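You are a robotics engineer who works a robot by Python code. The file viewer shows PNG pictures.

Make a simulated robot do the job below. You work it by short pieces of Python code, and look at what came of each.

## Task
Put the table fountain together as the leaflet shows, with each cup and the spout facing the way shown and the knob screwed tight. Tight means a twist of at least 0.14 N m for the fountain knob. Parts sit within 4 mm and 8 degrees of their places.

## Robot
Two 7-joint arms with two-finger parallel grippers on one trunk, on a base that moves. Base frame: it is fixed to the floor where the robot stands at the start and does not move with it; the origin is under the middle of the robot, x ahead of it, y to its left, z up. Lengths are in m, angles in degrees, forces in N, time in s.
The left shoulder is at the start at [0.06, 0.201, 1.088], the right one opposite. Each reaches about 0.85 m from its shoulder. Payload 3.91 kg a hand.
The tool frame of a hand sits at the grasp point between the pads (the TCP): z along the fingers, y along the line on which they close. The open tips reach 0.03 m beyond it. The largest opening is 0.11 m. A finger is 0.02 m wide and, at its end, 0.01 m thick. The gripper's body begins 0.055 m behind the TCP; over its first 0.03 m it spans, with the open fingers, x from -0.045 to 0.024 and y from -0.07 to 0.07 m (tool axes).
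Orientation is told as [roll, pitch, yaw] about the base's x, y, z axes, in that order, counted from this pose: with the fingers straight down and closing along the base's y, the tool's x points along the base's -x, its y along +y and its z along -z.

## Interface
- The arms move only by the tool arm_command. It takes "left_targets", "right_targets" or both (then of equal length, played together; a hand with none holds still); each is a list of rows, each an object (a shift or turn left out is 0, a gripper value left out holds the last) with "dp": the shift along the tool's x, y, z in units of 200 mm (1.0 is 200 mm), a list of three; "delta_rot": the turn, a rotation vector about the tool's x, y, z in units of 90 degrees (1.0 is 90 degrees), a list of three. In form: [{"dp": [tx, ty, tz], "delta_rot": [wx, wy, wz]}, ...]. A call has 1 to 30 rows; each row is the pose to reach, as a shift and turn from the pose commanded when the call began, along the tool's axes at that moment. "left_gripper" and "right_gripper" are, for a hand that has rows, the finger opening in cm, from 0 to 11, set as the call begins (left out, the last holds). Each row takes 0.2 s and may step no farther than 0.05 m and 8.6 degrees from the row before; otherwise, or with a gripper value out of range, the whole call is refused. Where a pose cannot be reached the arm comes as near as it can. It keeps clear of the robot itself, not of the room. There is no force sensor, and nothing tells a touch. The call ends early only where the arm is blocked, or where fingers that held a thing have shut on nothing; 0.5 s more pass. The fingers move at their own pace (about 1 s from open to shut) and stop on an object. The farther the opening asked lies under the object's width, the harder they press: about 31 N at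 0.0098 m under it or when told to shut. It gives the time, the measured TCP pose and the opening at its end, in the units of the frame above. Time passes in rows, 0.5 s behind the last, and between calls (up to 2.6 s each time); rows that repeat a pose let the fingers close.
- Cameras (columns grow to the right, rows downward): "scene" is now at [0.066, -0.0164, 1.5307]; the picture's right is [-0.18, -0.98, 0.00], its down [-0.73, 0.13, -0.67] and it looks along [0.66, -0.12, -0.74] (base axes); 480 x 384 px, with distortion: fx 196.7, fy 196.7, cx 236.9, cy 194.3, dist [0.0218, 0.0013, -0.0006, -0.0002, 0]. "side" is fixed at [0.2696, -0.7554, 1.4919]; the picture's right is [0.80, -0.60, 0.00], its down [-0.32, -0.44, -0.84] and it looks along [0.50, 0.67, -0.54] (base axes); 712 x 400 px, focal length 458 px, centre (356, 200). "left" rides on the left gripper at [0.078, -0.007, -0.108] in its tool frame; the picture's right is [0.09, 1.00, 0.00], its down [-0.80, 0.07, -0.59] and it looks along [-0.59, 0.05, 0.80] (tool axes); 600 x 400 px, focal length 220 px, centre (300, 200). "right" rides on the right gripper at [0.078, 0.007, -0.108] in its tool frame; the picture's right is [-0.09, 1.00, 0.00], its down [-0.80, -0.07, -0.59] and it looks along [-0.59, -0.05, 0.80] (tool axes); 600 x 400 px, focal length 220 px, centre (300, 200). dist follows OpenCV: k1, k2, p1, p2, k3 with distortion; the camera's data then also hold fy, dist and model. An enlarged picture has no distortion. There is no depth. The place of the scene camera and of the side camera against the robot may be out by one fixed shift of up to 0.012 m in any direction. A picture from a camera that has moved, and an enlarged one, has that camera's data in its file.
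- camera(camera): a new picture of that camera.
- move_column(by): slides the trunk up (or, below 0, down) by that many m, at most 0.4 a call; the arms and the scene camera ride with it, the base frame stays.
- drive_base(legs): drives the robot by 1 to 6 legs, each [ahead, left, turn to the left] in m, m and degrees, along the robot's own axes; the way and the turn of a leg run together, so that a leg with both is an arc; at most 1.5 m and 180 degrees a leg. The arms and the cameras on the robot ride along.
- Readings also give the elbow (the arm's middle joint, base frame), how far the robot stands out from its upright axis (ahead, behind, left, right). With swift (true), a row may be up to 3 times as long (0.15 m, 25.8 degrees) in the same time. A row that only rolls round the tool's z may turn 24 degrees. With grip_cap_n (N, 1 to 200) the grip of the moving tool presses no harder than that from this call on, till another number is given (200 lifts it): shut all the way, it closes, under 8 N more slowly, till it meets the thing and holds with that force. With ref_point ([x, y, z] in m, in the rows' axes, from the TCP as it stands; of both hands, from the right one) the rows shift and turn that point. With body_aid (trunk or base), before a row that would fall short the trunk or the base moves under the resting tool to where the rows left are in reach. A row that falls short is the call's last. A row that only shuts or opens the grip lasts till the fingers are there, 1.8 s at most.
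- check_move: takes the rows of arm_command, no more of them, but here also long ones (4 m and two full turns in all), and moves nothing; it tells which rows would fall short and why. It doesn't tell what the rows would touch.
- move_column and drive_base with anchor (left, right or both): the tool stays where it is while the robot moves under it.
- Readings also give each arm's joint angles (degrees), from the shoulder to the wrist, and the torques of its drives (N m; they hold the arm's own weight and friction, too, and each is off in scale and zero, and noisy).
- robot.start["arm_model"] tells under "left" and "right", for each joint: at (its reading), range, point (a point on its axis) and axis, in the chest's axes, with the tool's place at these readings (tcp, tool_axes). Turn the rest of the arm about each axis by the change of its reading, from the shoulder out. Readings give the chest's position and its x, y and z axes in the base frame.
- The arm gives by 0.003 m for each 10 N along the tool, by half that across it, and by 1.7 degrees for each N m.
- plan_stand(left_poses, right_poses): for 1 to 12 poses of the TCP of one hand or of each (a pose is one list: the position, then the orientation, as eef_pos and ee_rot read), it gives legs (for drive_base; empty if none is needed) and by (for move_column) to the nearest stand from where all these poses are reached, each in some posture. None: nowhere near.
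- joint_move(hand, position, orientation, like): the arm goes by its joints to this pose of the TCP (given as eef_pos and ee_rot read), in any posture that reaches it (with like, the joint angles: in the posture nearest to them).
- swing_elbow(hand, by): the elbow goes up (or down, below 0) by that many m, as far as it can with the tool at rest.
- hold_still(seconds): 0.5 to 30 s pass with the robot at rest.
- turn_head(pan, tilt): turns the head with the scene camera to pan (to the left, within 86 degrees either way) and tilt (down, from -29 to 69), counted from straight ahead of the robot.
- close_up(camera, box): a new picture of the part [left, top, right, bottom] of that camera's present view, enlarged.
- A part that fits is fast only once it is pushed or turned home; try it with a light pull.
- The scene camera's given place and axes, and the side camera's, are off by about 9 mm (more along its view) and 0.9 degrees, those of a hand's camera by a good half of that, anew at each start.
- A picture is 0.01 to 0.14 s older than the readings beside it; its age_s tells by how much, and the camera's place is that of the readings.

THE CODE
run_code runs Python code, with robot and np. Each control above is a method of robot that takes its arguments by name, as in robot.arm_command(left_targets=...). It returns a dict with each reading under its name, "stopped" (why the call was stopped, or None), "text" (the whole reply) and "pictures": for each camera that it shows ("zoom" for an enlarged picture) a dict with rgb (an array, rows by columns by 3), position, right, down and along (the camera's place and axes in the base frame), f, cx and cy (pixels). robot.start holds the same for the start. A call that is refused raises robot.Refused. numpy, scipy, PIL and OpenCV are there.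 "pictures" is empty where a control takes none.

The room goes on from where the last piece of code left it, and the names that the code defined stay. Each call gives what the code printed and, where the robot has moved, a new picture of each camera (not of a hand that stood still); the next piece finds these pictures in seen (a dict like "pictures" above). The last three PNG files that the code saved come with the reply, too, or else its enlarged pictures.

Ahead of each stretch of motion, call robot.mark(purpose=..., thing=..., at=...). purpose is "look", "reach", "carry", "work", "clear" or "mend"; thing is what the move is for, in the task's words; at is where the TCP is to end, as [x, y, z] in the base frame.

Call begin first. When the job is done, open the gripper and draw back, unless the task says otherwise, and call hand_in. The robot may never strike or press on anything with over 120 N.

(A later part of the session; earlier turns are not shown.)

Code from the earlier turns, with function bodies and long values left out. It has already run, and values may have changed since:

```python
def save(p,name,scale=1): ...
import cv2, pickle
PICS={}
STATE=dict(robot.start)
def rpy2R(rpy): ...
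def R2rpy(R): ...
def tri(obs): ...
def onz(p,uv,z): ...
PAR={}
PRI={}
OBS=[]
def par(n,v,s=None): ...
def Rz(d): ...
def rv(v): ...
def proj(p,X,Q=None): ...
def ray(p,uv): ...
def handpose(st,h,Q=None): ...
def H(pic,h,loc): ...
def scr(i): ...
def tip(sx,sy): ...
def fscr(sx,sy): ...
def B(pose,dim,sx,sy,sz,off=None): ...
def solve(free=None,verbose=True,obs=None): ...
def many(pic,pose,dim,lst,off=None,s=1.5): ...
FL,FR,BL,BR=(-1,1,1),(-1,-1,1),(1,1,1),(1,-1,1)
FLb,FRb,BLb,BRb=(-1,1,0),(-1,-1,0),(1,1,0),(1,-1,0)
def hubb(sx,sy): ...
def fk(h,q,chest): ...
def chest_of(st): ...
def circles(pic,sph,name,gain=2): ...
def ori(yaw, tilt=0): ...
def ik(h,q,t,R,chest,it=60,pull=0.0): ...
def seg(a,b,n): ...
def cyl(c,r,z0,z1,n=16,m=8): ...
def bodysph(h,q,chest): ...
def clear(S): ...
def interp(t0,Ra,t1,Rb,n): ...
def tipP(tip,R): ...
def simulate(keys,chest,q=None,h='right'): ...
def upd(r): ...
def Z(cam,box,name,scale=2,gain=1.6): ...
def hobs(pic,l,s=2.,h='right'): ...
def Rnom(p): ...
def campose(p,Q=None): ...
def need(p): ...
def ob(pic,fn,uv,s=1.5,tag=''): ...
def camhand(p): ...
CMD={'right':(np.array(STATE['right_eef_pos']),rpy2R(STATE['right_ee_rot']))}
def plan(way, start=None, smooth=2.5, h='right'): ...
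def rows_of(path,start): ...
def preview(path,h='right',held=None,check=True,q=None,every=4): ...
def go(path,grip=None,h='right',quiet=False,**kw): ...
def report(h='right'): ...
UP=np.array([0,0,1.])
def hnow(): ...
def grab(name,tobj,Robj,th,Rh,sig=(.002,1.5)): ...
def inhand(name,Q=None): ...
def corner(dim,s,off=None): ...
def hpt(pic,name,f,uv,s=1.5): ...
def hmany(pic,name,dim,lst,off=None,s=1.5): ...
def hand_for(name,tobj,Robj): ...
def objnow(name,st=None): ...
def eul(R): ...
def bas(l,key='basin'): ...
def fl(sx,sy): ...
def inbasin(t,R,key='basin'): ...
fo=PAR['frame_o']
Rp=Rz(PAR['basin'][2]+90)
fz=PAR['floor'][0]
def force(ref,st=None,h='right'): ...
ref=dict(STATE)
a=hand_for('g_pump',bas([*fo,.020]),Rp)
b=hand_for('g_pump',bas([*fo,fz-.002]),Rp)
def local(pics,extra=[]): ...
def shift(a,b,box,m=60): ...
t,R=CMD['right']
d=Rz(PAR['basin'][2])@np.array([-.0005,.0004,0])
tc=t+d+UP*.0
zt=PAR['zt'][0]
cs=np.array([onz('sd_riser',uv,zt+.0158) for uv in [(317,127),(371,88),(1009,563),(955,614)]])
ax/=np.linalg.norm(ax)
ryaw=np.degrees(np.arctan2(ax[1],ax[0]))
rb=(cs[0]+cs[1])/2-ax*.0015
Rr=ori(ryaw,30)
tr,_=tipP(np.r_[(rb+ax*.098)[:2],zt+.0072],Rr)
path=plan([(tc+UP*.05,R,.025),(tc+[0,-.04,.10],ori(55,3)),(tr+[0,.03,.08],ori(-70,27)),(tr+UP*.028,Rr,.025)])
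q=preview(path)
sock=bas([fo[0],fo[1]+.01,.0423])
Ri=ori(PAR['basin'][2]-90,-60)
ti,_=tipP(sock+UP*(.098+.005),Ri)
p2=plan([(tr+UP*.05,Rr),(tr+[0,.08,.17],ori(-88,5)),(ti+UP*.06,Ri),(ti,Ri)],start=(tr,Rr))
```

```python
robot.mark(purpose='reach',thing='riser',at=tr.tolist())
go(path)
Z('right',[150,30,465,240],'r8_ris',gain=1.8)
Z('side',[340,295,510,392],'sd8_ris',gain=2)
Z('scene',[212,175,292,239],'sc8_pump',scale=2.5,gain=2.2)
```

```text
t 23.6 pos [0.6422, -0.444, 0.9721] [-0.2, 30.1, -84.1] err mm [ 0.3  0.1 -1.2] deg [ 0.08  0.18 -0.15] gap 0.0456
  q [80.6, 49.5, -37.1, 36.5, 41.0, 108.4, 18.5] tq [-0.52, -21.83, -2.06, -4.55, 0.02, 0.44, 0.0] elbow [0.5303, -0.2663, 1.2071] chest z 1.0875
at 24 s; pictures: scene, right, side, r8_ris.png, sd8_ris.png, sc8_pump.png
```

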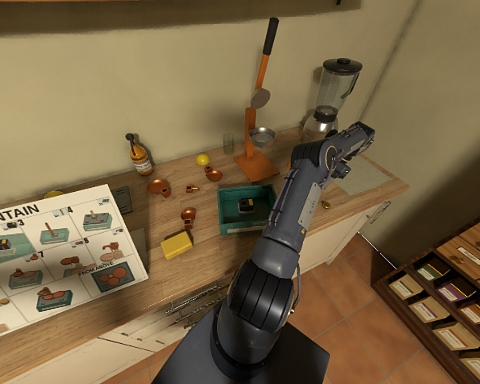

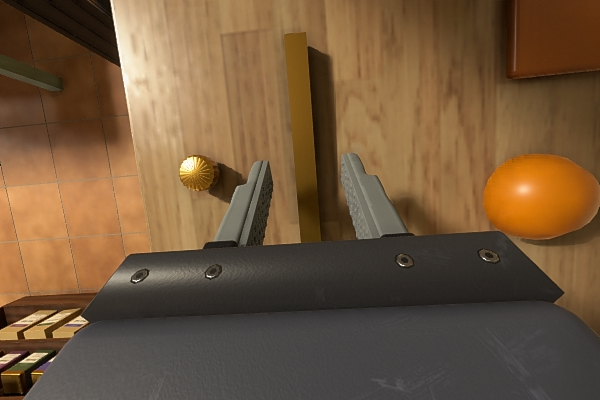

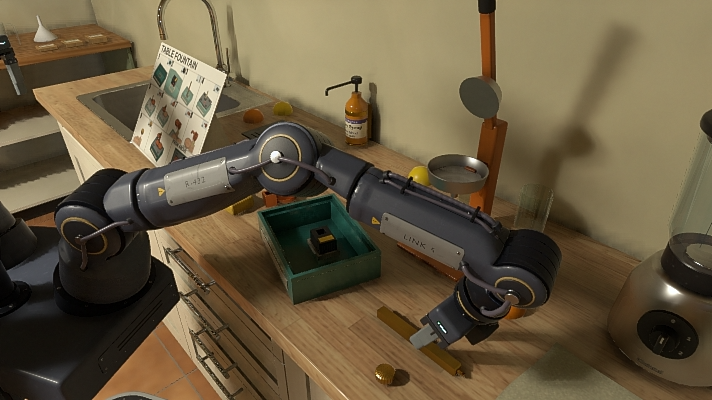

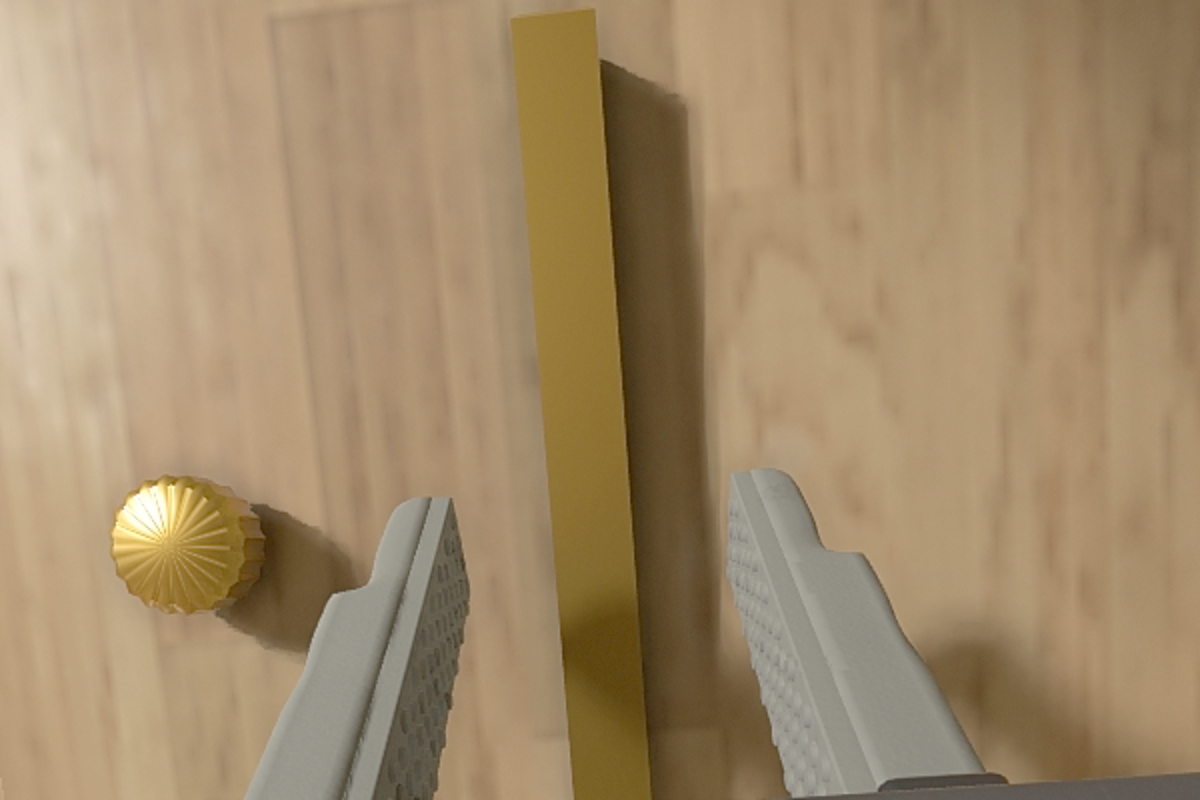

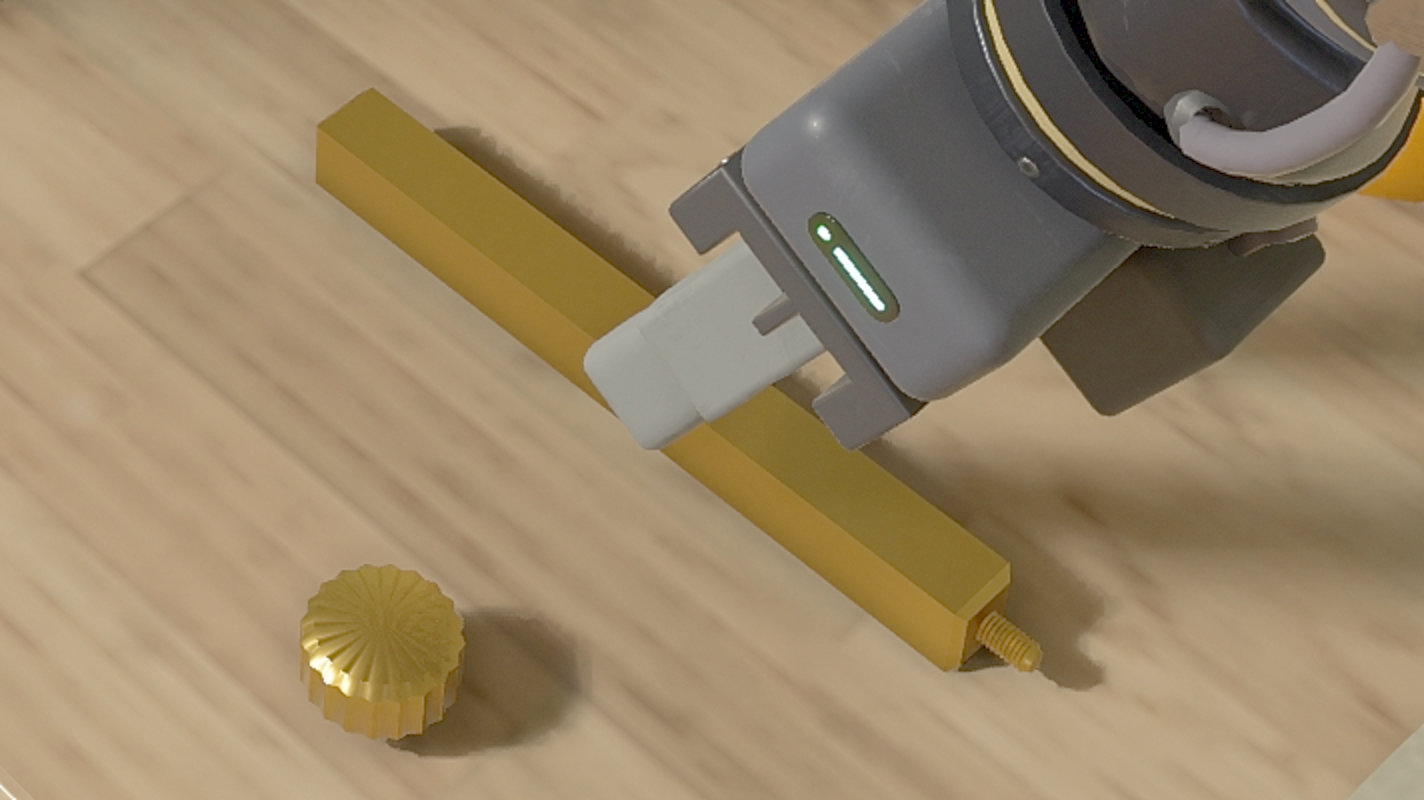

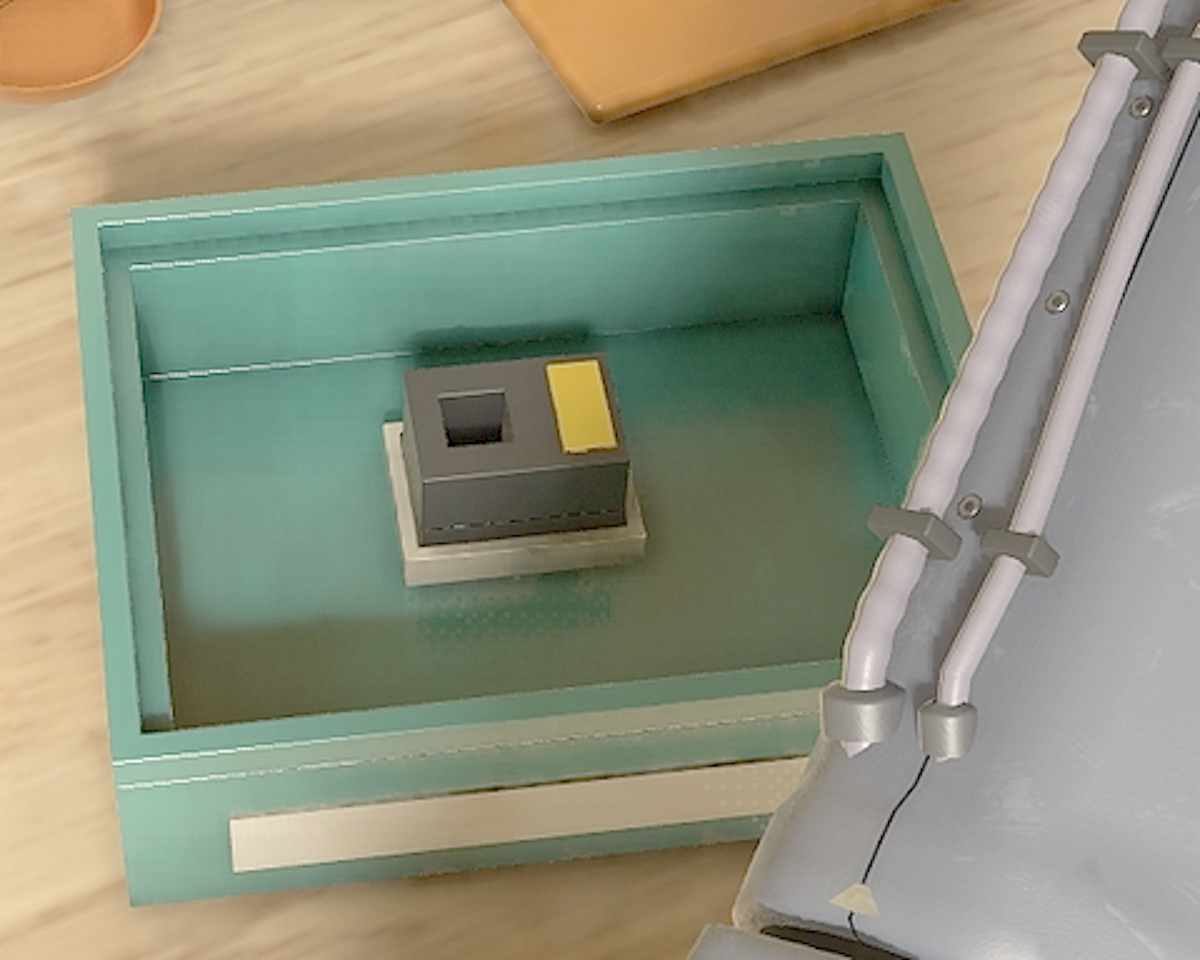

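```python
def edge(pic,fa,fb,uv,s=1.5):
    p=PICS[pic];dc=np.array([(uv[0]-p['cx'])/p['f'],(uv[1]-p['cy'])/p['f'],1]);dc/=np.linalg.norm(dc)
    def fn(Q):
        A=fa(Q);e=fb(Q)-A;o,R=campose(p,Q);d=R@dc;ep=e-d*(e@d);return A+e*((o-A)@ep)/(ep@ep)
    ob(pic,fn,uv,s)
par('riserT',[*(rb+ax*.0015)[:2],ryaw]);par('ris_d',[.0079,.158])
def risT(Q):
    p=Q['riserT'];a=Rz(p[2])[:,0];return np.array([p[0],p[1],Q['zt'][0]+Q['ris_d'][0]]),np.array([np.cross(UP,a),UP,a]).T
def W(posef,f):
    def fn(Q):
        t,R=posef(Q);return t+R@np.array(f(Q))
    return fn
rc=lambda *s:corner('ris_d',s)
for c,uv in [((-1,1,0),(317,127)),((1,1,0),(371,88)),((1,1,1),(1009,563)),((-1,1,1),(955,614)),((-1,-1,0),(316,181)),((-1,-1,1),(946,671))]: ob('sd_riser',W(risT,rc(*c)),uv)
for c,uv in [((-1,1,0),(511,18)),((1,1,0),(596,10))]: ob('r8_ris',W(risT,rc(*c)),uv)
edge('r8_ris',W(risT,rc(-1,1,0)),W(risT,rc(-1,1,1)),(571,799));edge('r8_ris',W(risT,rc(1,1,0)),W(risT,rc(1,1,1)),(651,799))
par('stud',[.17]);ob('sd_riser',W(risT,lambda Q:(0,0,Q['stud'][0])),(1033,660));ob('sc_riser',W(risT,lambda Q:(0,0,Q['stud'][0])),(573,319))
par('knob',[.5575,-.433,.9277])
for pic,uv in [('sd_riser',(382,628)),('sc_riser',(512,514)),('r8_ris',(172,546))]: ob(pic,lambda Q:Q['knob'],uv,2.5)
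par('wood1',[.58,-.33])
for pic,uv in [('sd_riser',(80,274)),('r8_ris',(270,18)),('r_f1',(938,245)),('sc_riser',(162,568))]: ob(pic,lambda Q:np.r_[Q['wood1'],Q['zt']],uv,2.5)
par('pumpB',[.016,.004,90,.008])
def pumpB(Q):
    b=Q['basin'];p=Q['pumpB'];return np.array([b[0],b[1],Q['zt'][0]])+Rz(b[2])@np.array([p[0],p[1],p[3]]),Rz(b[2]+p[2])
for c,uv in [(BL,(421,481)),(BR,(404,371)),(FL,(630,460)),(FR,(605,351))]: ob('sc8_pump',W(pumpB,corner('pump_d',c)),uv,2)
for c,uv in [(BL,(447,447)),(BR,(438,394)),(FL,(515,440)),(FR,(505,388))]: ob('sc8_pump',W(pumpB,corner('sock_d',c,'sock_o')),uv,2)
many('sc8_pump','basin','frame_d',[(FL,(403,560)),(BL,(383,423)),(FR,(647,535))],'frame_o',s=2)
many('sc8_pump','basin','basin_d',[(FL,(112,764)),(BL,(71,209)),(FLb,(129,907)),(BR,(903,131))],s=2)
PRI['pumpB']=(np.array([.016,.004,90,.0079]),np.array([1,1,100,.0003]))
solve(verbose=False);hnow();print(PAR['riserT'],PAR['ris_d'],PAR['stud'],PAR['knob'],PAR['pumpB'],PAR['zt'],PAR['basin'])
Z('side',[270,205,390,273],'sd8_pump',gain=2.2)
Z('right',[150,140,250,207],'r8_knob',gain=1.5)
```

```text
rms 0.5751228385044139
  bad l_pump [302. 337.] [-7.4543 -0.0518]
  bad sc_leafR [569. 341.] [-1.506  -5.5095]
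  bad sc_riser [162. 568.] [ 6.5188 -2.2273]
true hand [ 0.6428 -0.4439  0.9719] [ -0.1801  30.1399 -83.9418] minus cmd mm [ 0.8  0.2 -1.4] [0.12 0.17 0.  ]
[  0.6301  -0.3333 -83.9681] [0.0079 0.1579] [0.17] [ 0.5559 -0.4333  0.9291] [ 0.017   0.0037 89.7305  0.0079] [0.9121] [  0.63    -0.1362 -11.8512]
at 24 s; pictures: sd8_pump.png, r8_knob.png
```

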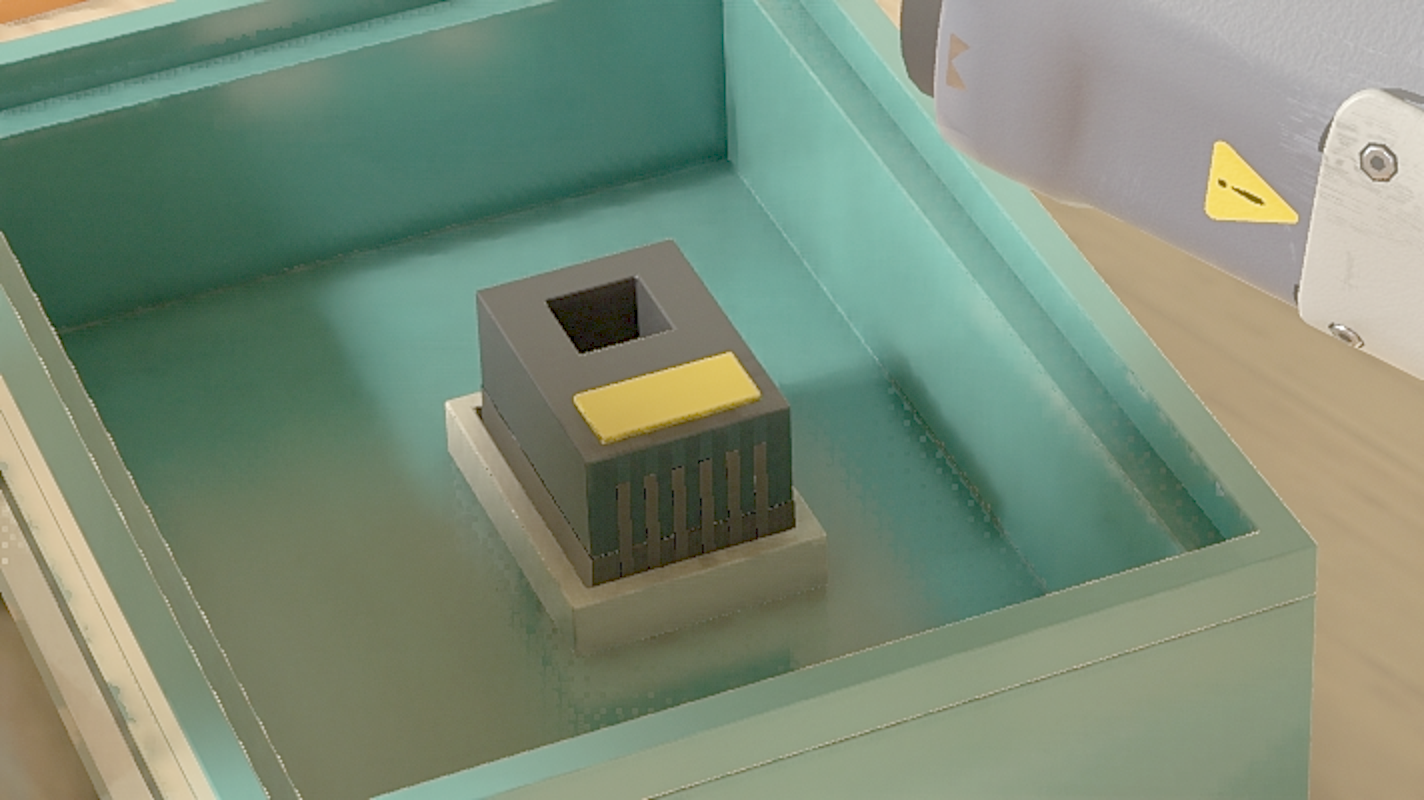

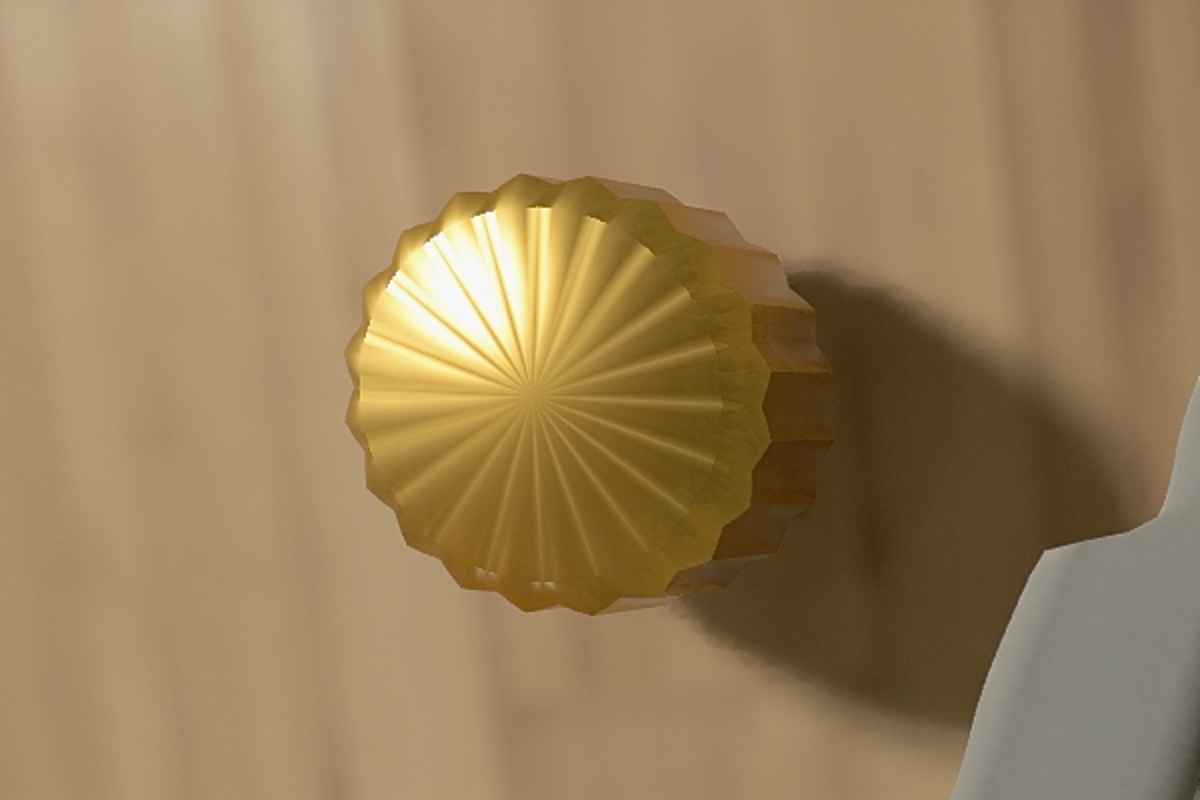

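```python
for c,uv in [(BL,(477,291)),(BR,(673,238)),(FL,(585,464)),(FR,(790,406))]: ob('sd8_pump',W(pumpB,corner('pump_d',c)),uv,2)
for c,uv in [(BL,(544,301)),(BR,(637,276)),(FL,(579,354)),(FR,(675,329))]: ob('sd8_pump',W(pumpB,corner('sock_d',c,'sock_o')),uv,2)
solve(['pumpB'])
CMD['right']=hnow();zt=PAR['zt'][0];rt,rR=risT(PAR);ryaw=PAR['riserT'][2]
Rr=ori(ryaw,30);tr,_=tipP(np.r_[(rt+rR[:,2]*.090)[:2],zt+.0068],Rr)
robot.mark(purpose='reach',thing='riser',at=tr.tolist())
go(plan([(tr,Rr,.015)],smooth=2))
go([CMD['right']],grip=0)
Z('right',[130,0,490,240],'r9_ris',gain=1.8)
Z('side',[340,295,510,392],'sd9_ris',gain=2)
```

```text
pumpB [ 0.0165  0.0038 89.7532  0.0082] +- [0.0001 0.0002 0.2704 0.0002]
rms 0.573909290073378
  bad l_pump [302. 337.] [-7.4543 -0.0518]
  bad sc_leafR [569. 341.] [-1.506  -5.5095]
  bad sc_riser [162. 568.] [ 6.5188 -2.2273]
true hand [ 0.6428 -0.4439  0.9719] [ -0.1801  30.1399 -83.9418] minus cmd mm [ 0.8  0.2 -1.4] [0.12 0.17 0.  ]
t 24.8 pos [0.6424, -0.44, 0.9462] [-0.3, 30.2, -84.1] err mm [ 1.3 -2.3  1.3] deg [0.17 0.28 0.02] gap 0.0456
  q [79.3, 50.1, -37.0, 40.7, 40.5, 104.3, 16.9] tq [-0.08, -21.08, -1.92, -4.44, 0.1, 0.44, -0.02] elbow [0.5345, -0.2635, 1.2023] chest z 1.0875
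t 25.7 pos [0.6423, -0.4401, 0.946] [0.0, 30.1, -83.9] err mm [ 1.2 -2.4  1.1] deg [0.1  0.01 0.07] gap 0.0153
  q [79.3, 50.0, -37.0, 41.0, 40.6, 104.0, 16.6] tq [-0.56, -21.57, -2.0, -4.91, 0.16, 0.56, 0.02] elbow [0.5357, -0.2601, 1.2061] chest z 1.0875
at 26 s; pictures: scene, right, side, r9_ris.png, sd9_ris.png
```

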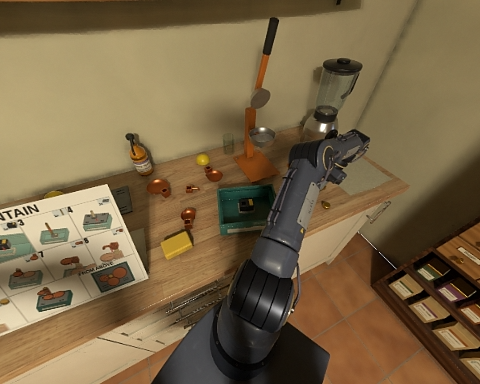

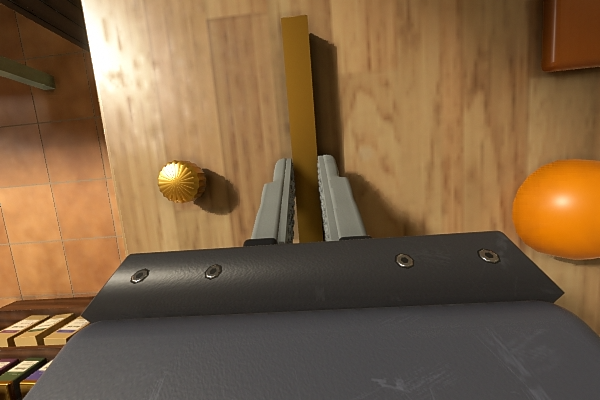

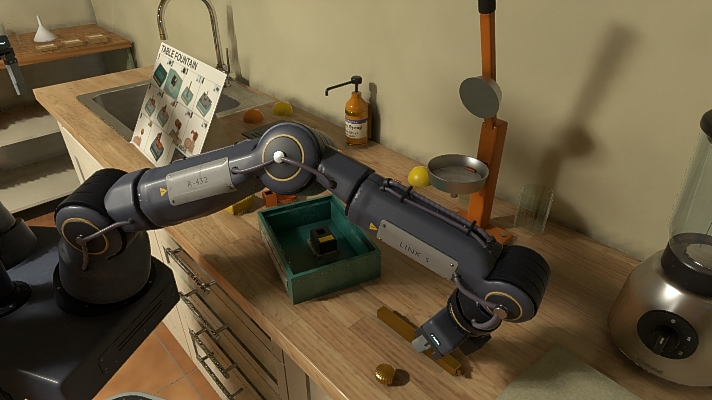

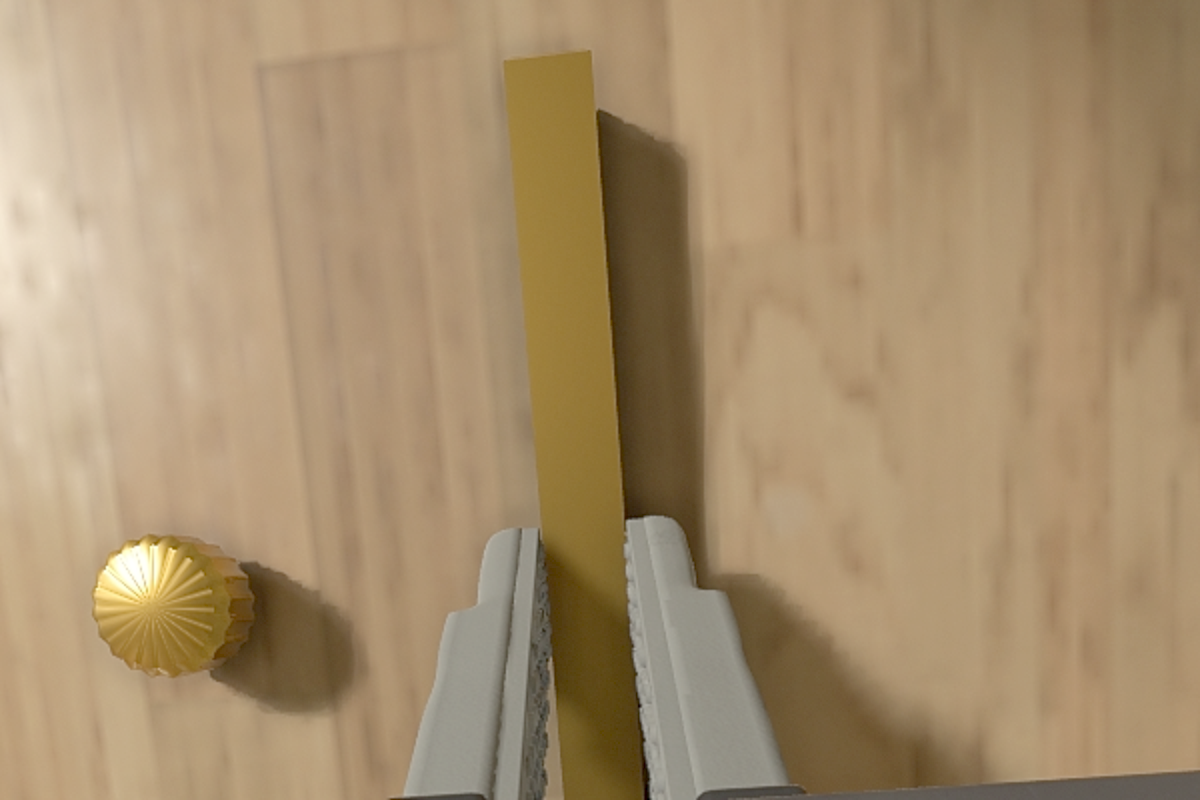

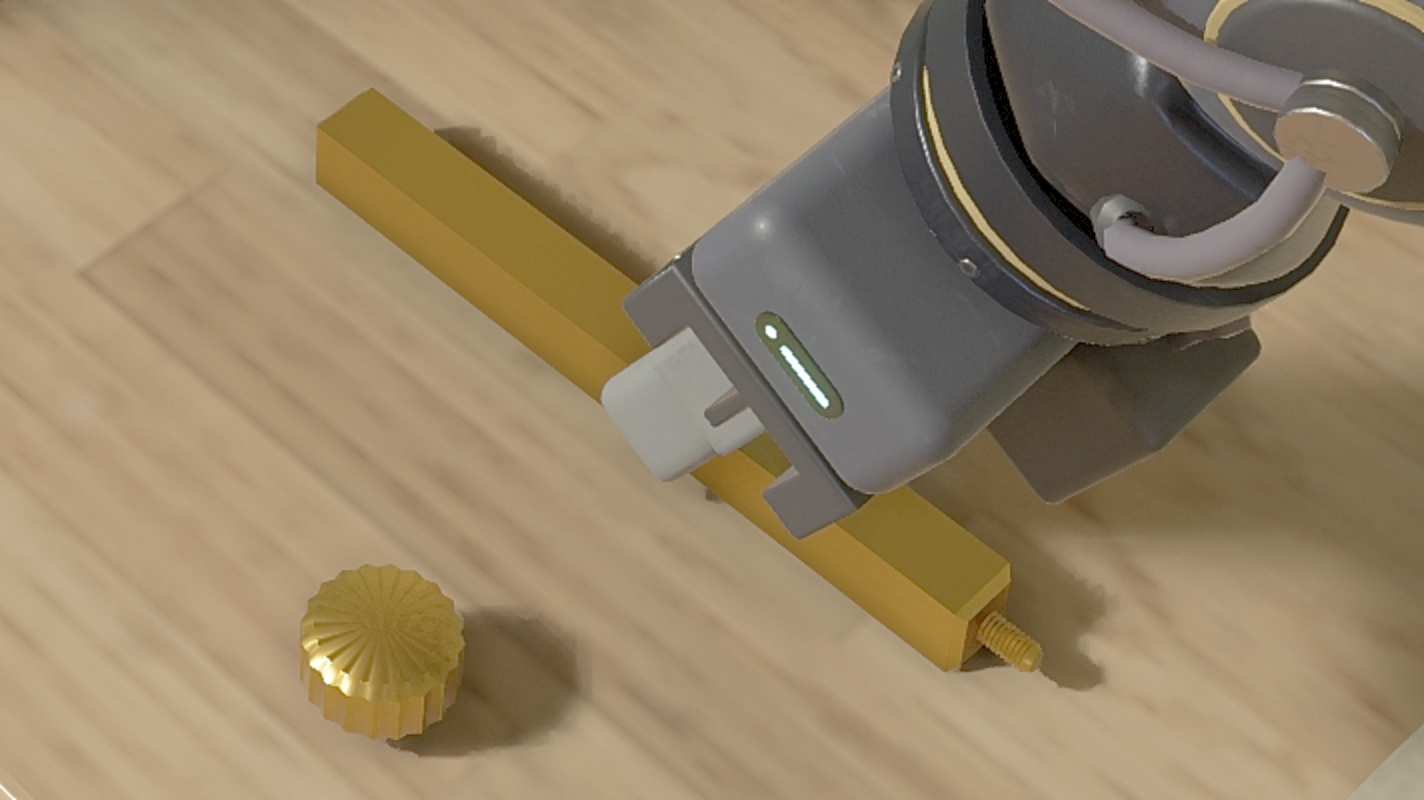

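```python
for c,uv in [((-1,1,0),(503,61)),((1,1,0),(591,51))]: ob('r9_ris',W(risT,rc(*c)),uv)
edge('r9_ris',W(risT,rc(-1,1,0)),W(risT,rc(-1,1,1)),(539,515));edge('r9_ris',W(risT,rc(1,1,0)),W(risT,rc(1,1,1)),(624,505))
ob('r9_ris',lambda Q:Q['knob'],(153,606),2);ob('r9_ris',lambda Q:np.r_[Q['wood1'],Q['zt']],(259,67),2.5)
local(['r9_ris']);th,Rh=hnow();grab('g_ris',*risT(PAR),th,Rh,sig=(.001,1.5));print(PAR['g_ris'])
def sockpose():
    t,R=pumpB(PAR);return t+R@np.array([PAR['sock_o'][0],0,PAR['pump_d'][2]]),R@Rz(-90)
st_,sR=sockpose();print(st_)
ti,Ri=hand_for('g_ris',st_+UP*.007,sR)
path=plan([(tr+UP*.045,Rr,.025),(tr+[0,.08,.16],ori(-88,8),.04,7),(ti+[0,-.02,.065],ori(-100,-55),.04,7),(ti+UP*.03,Ri,.03),(ti,Ri,.015)])
gt,gR=inhand('g_ris');held=np.array([[*(gt+gR[:,2]*s),.012] for s in np.linspace(0,.17,8)])
preview(path,held=held);print([(t+R@gt).round(3).tolist() for t,R in path][5:])
robot.mark(purpose='carry',thing='riser',at=(ti-UP*.025).tolist())
go(path)
Z('right',[210,0,390,120],'r10_ris',gain=2.2)
Z('side',[270,195,390,263],'sd10_a',gain=2.2)
Z('side',[230,105,410,245],'sd10_b',gain=2.2)
```

```text
rms 0.7864197191119366
true hand [ 0.6414 -0.4382  0.9462] [  0.0131  30.2492 -83.8255] minus cmd mm [ 0.3 -0.5  1.3] [0.25 0.02 0.14]
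[0.078  0.     0.0758 0.     0.     0.    ]
[ 0.6491 -0.1262  0.9547]
0 [ 0.641 -0.438  0.95 ] [ 79  49 -37  42  40 104  17] e0.000
4 [ 0.641 -0.398  1.048] [ 63  30 -44  60  31  95  21] e0.000
8 [ 0.644 -0.303  1.111] [ 19   2 -49  87 -13  71  62] e0.000
12 [ 0.65  -0.202  1.123] [  3  -1 -29 101 -51  82 113] e0.000
16 [ 0.655 -0.111  1.112] [ -5  18 -23 102 -57  98 138] e0.000
20 [ 0.655 -0.101  1.067] [ -3  25 -23 103 -55  94 145] e0.000
21 rows; clearances {'orange': (0.055, 0)}
every row is in reach
[[0.636, -0.283, 1.021], [0.639, -0.266, 1.032], [0.641, -0.25, 1.033], [0.643, -0.234, 1.027], [0.645, -0.219, 1.022], [0.647, -0.205, 1.019], [0.649, -0.191, 1.017], [0.65, -0.178, 1.017], [0.651, -0.166, 1.018], [0.651, -0.153, 1.02], [0.651, -0.141, 1.018], [0.65, -0.132, 1.006], [0.649, -0.128, 0.988], [0.649, -0.126, 0.973], [0.649, -0.126, 0.965], [0.649, -0.126, 0.962]]
t 31.1 pos [0.6557, -0.101, 1.0677] [-0.6, -59.6, -101.6] err mm [ 0.9 -0.4  0.5] deg [ 0.18  0.13 -0.03] gap 0.0153
  q [-0.8, 23.9, -19.8, 103.7, -56.3, 94.9, 144.7] tq [-3.5, -10.85, 0.54, -4.13, -0.83, 0.91, 0.02] elbow [0.4838, -0.0412, 1.3797] chest z 1.0871
at 31 s; pictures: scene, right, side, r10_ris.png, sd10_a.png, sd10_b.png
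```

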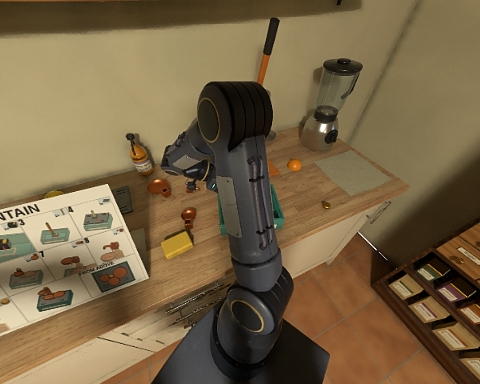

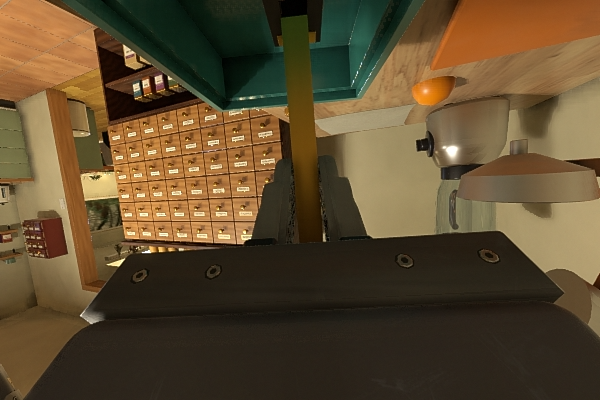

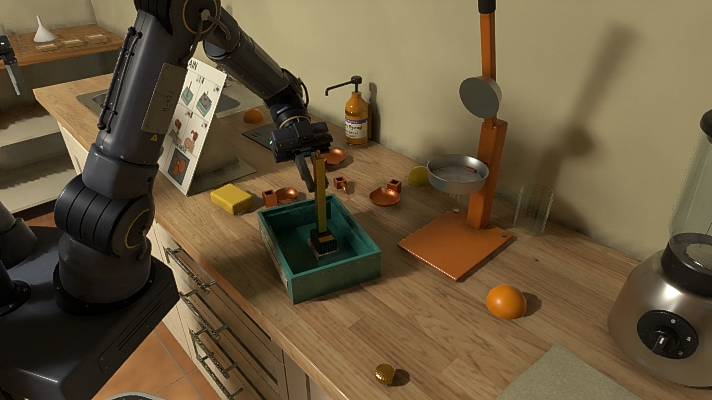

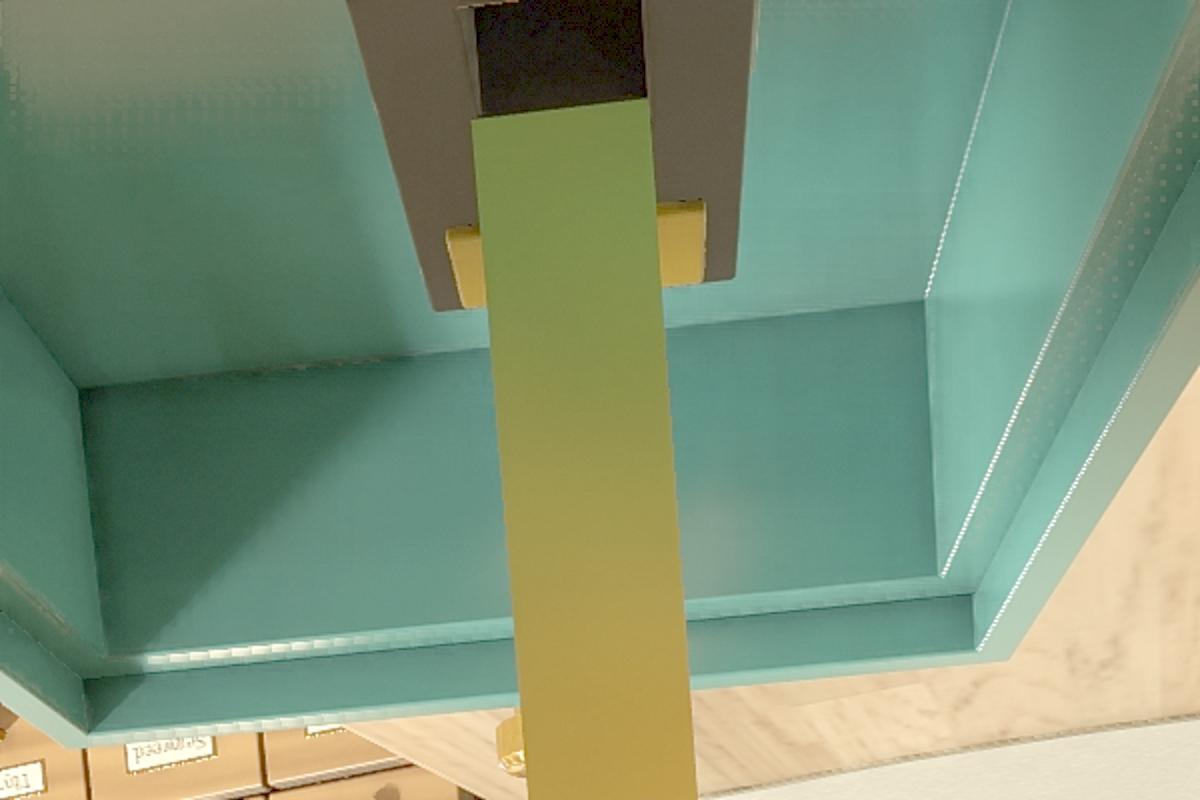

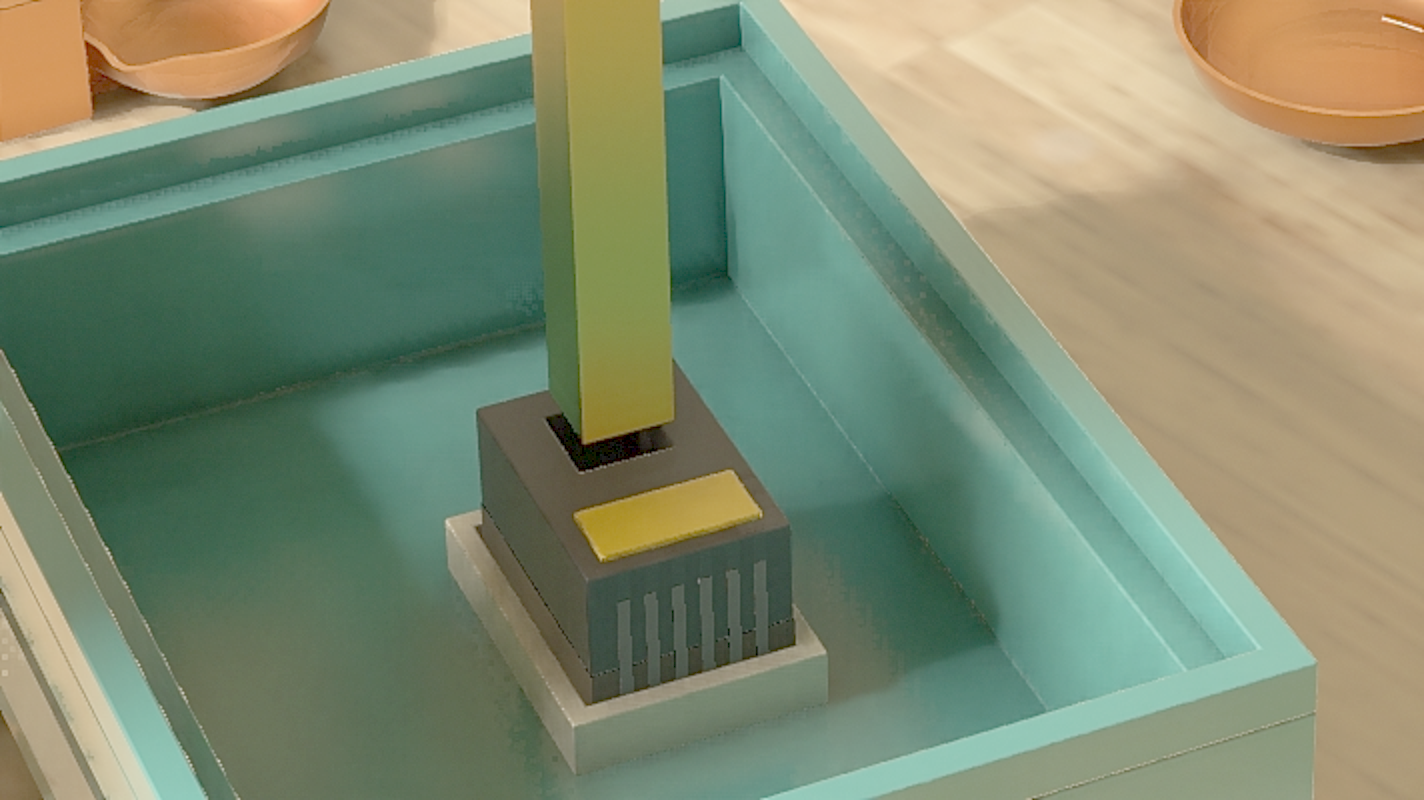

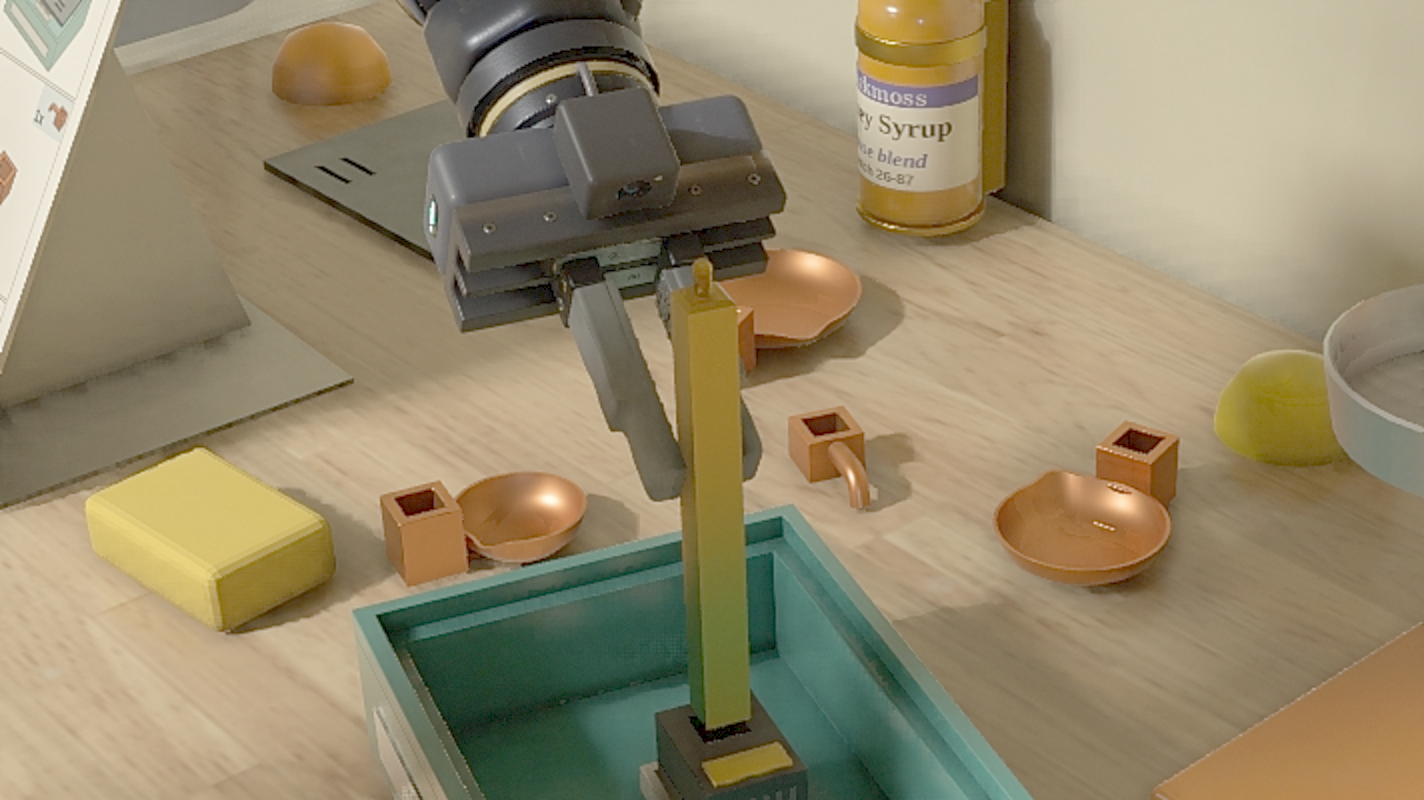

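```python
def HW(pic,name,f):
    def loc(Q,g):
        t,R=inhand(name,Q);return t+R@np.array(f(Q))
    return H(pic,'right',loc)
hmany('r10_ris','g_ris','ris_d',[((-1,1,0),(471,121)),((1,1,0),(649,98))],s=2)
edge('r10_ris',HW('r10_ris','g_ris',rc(-1,1,0)),HW('r10_ris','g_ris',rc(-1,1,1)),(527,798),2);edge('r10_ris',HW('r10_ris','g_ris',rc(1,1,0)),HW('r10_ris','g_ris',rc(1,1,1)),(697,798),2)
for c,uv in [(FL,(433,312)),(FR,(736,279))]: ob('r10_ris',W(pumpB,corner('pump_d',c)),uv,2)
ob('r10_ris',W(pumpB,corner('sock_d',BL,'sock_o')),(455,8),2.5)
many('r10_ris','basin','basin_d',[(FR,(68,749)),(BR,(1010,659))],s=2);many('r10_ris','basin','basin_i',[(FR,(86,735)),(BR,(977,650))],s=2)
hmany('sd10_a','g_ris','ris_d',[((-1,-1,0),(583,443)),((1,-1,0),(673,420)),((-1,1,0),(550,393))],s=2)
hmany('sd10_b','g_ris','ris_d',[((-1,-1,1),(688,317)),((1,-1,1),(737,307)),((-1,1,1),(671,295))],s=1.5)
hpt('sd10_b','g_ris',lambda Q:(0,0,Q['stud'][0]),(701,261))
def bscr(i): return lambda Q,g:(-Q['scr'][0],np.sign(i)*Q['scr'][abs(i)],Q['scr'][3])
hobs('sd10_b',[(bscr(-2),(489,229)),(bscr(-1),(550,217)),(bscr(1),(696,190)),(bscr(2),(755,179))],1.5)
solve(verbose=False);hnow();print(PAR['g_ris'],PAR['zt'],PAR['cam_right']);print('riser',*inbasin(*objnow('g_ris')),'socket',*inbasin(*sockpose()))
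print('ledge',inbasin(tri([('r10_ris',(942,576)),('sc8_pump',(859,198))])[0],np.eye(3))[0],inbasin(tri([('sd10_a',(722,76)),('r1_basin',(690,688))])[0],np.eye(3))[0])
```

```text
rms 0.5784018189234604
  bad l_pump [302. 337.] [-7.2618 -0.0379]
  bad sc_leafR [569. 341.] [-1.529  -5.5235]
  bad sc_riser [162. 568.] [ 6.7983 -2.4415]
true hand [ 0.6551 -0.1012  1.0678] [  -0.5286  -59.6392 -101.6074] minus cmd mm [ 0.3 -0.6  0.6] [0.14 0.11 0.02]
[ 0.0782 -0.0001  0.0779 -0.0042  0.3922 -0.1583] [0.9112] [-0.0036  0.0011  0.0097 -0.0258 -0.198   0.1533]
riser [0.0164 0.0116 0.0497] [ 0.5031  0.2654 -0.14  ] socket [0.0166 0.0139 0.0425] [ 0.      0.     -0.1452]
ledge [ 0.0711 -0.0956  0.0507] [0.0713 0.0963 0.0507]
at 31 s; pictures: none, as the robot has not moved
```

```python
CMD['right']=hnow();st_,sR=sockpose();ref=dict(STATE)
robot.mark(purpose='work',thing='riser',at=hand_for('g_ris',st_-UP*.019,sR)[0].tolist())
go([hand_for('g_ris',st_+UP*z,sR) for z in (.005,.003,.0005,-.003)]);print(force(ref))
Z('side',[270,195,390,263],'sd11_a',gain=2.2)
Z('right',[210,0,390,120],'r11_ris',gain=2.2)
```

```text
true hand [ 0.6551 -0.1012  1.0678] [  -0.5286  -59.6392 -101.6074] minus cmd mm [ 0.3 -0.6  0.6] [0.14 0.11 0.02]
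t 32.3 pos [0.6557, -0.0993, 1.0568] [0.2, -60.0, -102.2] err mm [ 0.2 -1.3 -0.5] deg [ 0.12 -0.13  0.04] gap 0.0153
  q [-0.7, 25.5, -19.8, 104.3, -56.2, 93.7, 146.7] tq [-3.72, -11.29, 0.36, -3.74, -0.8, 0.98, 0.04] elbow [0.4921, -0.0348, 1.3741] chest z 1.087
[ 0.5  0.3 -0. ]
at 32 s; pictures: scene, right, side, sd11_a.png, r11_ris.png
```

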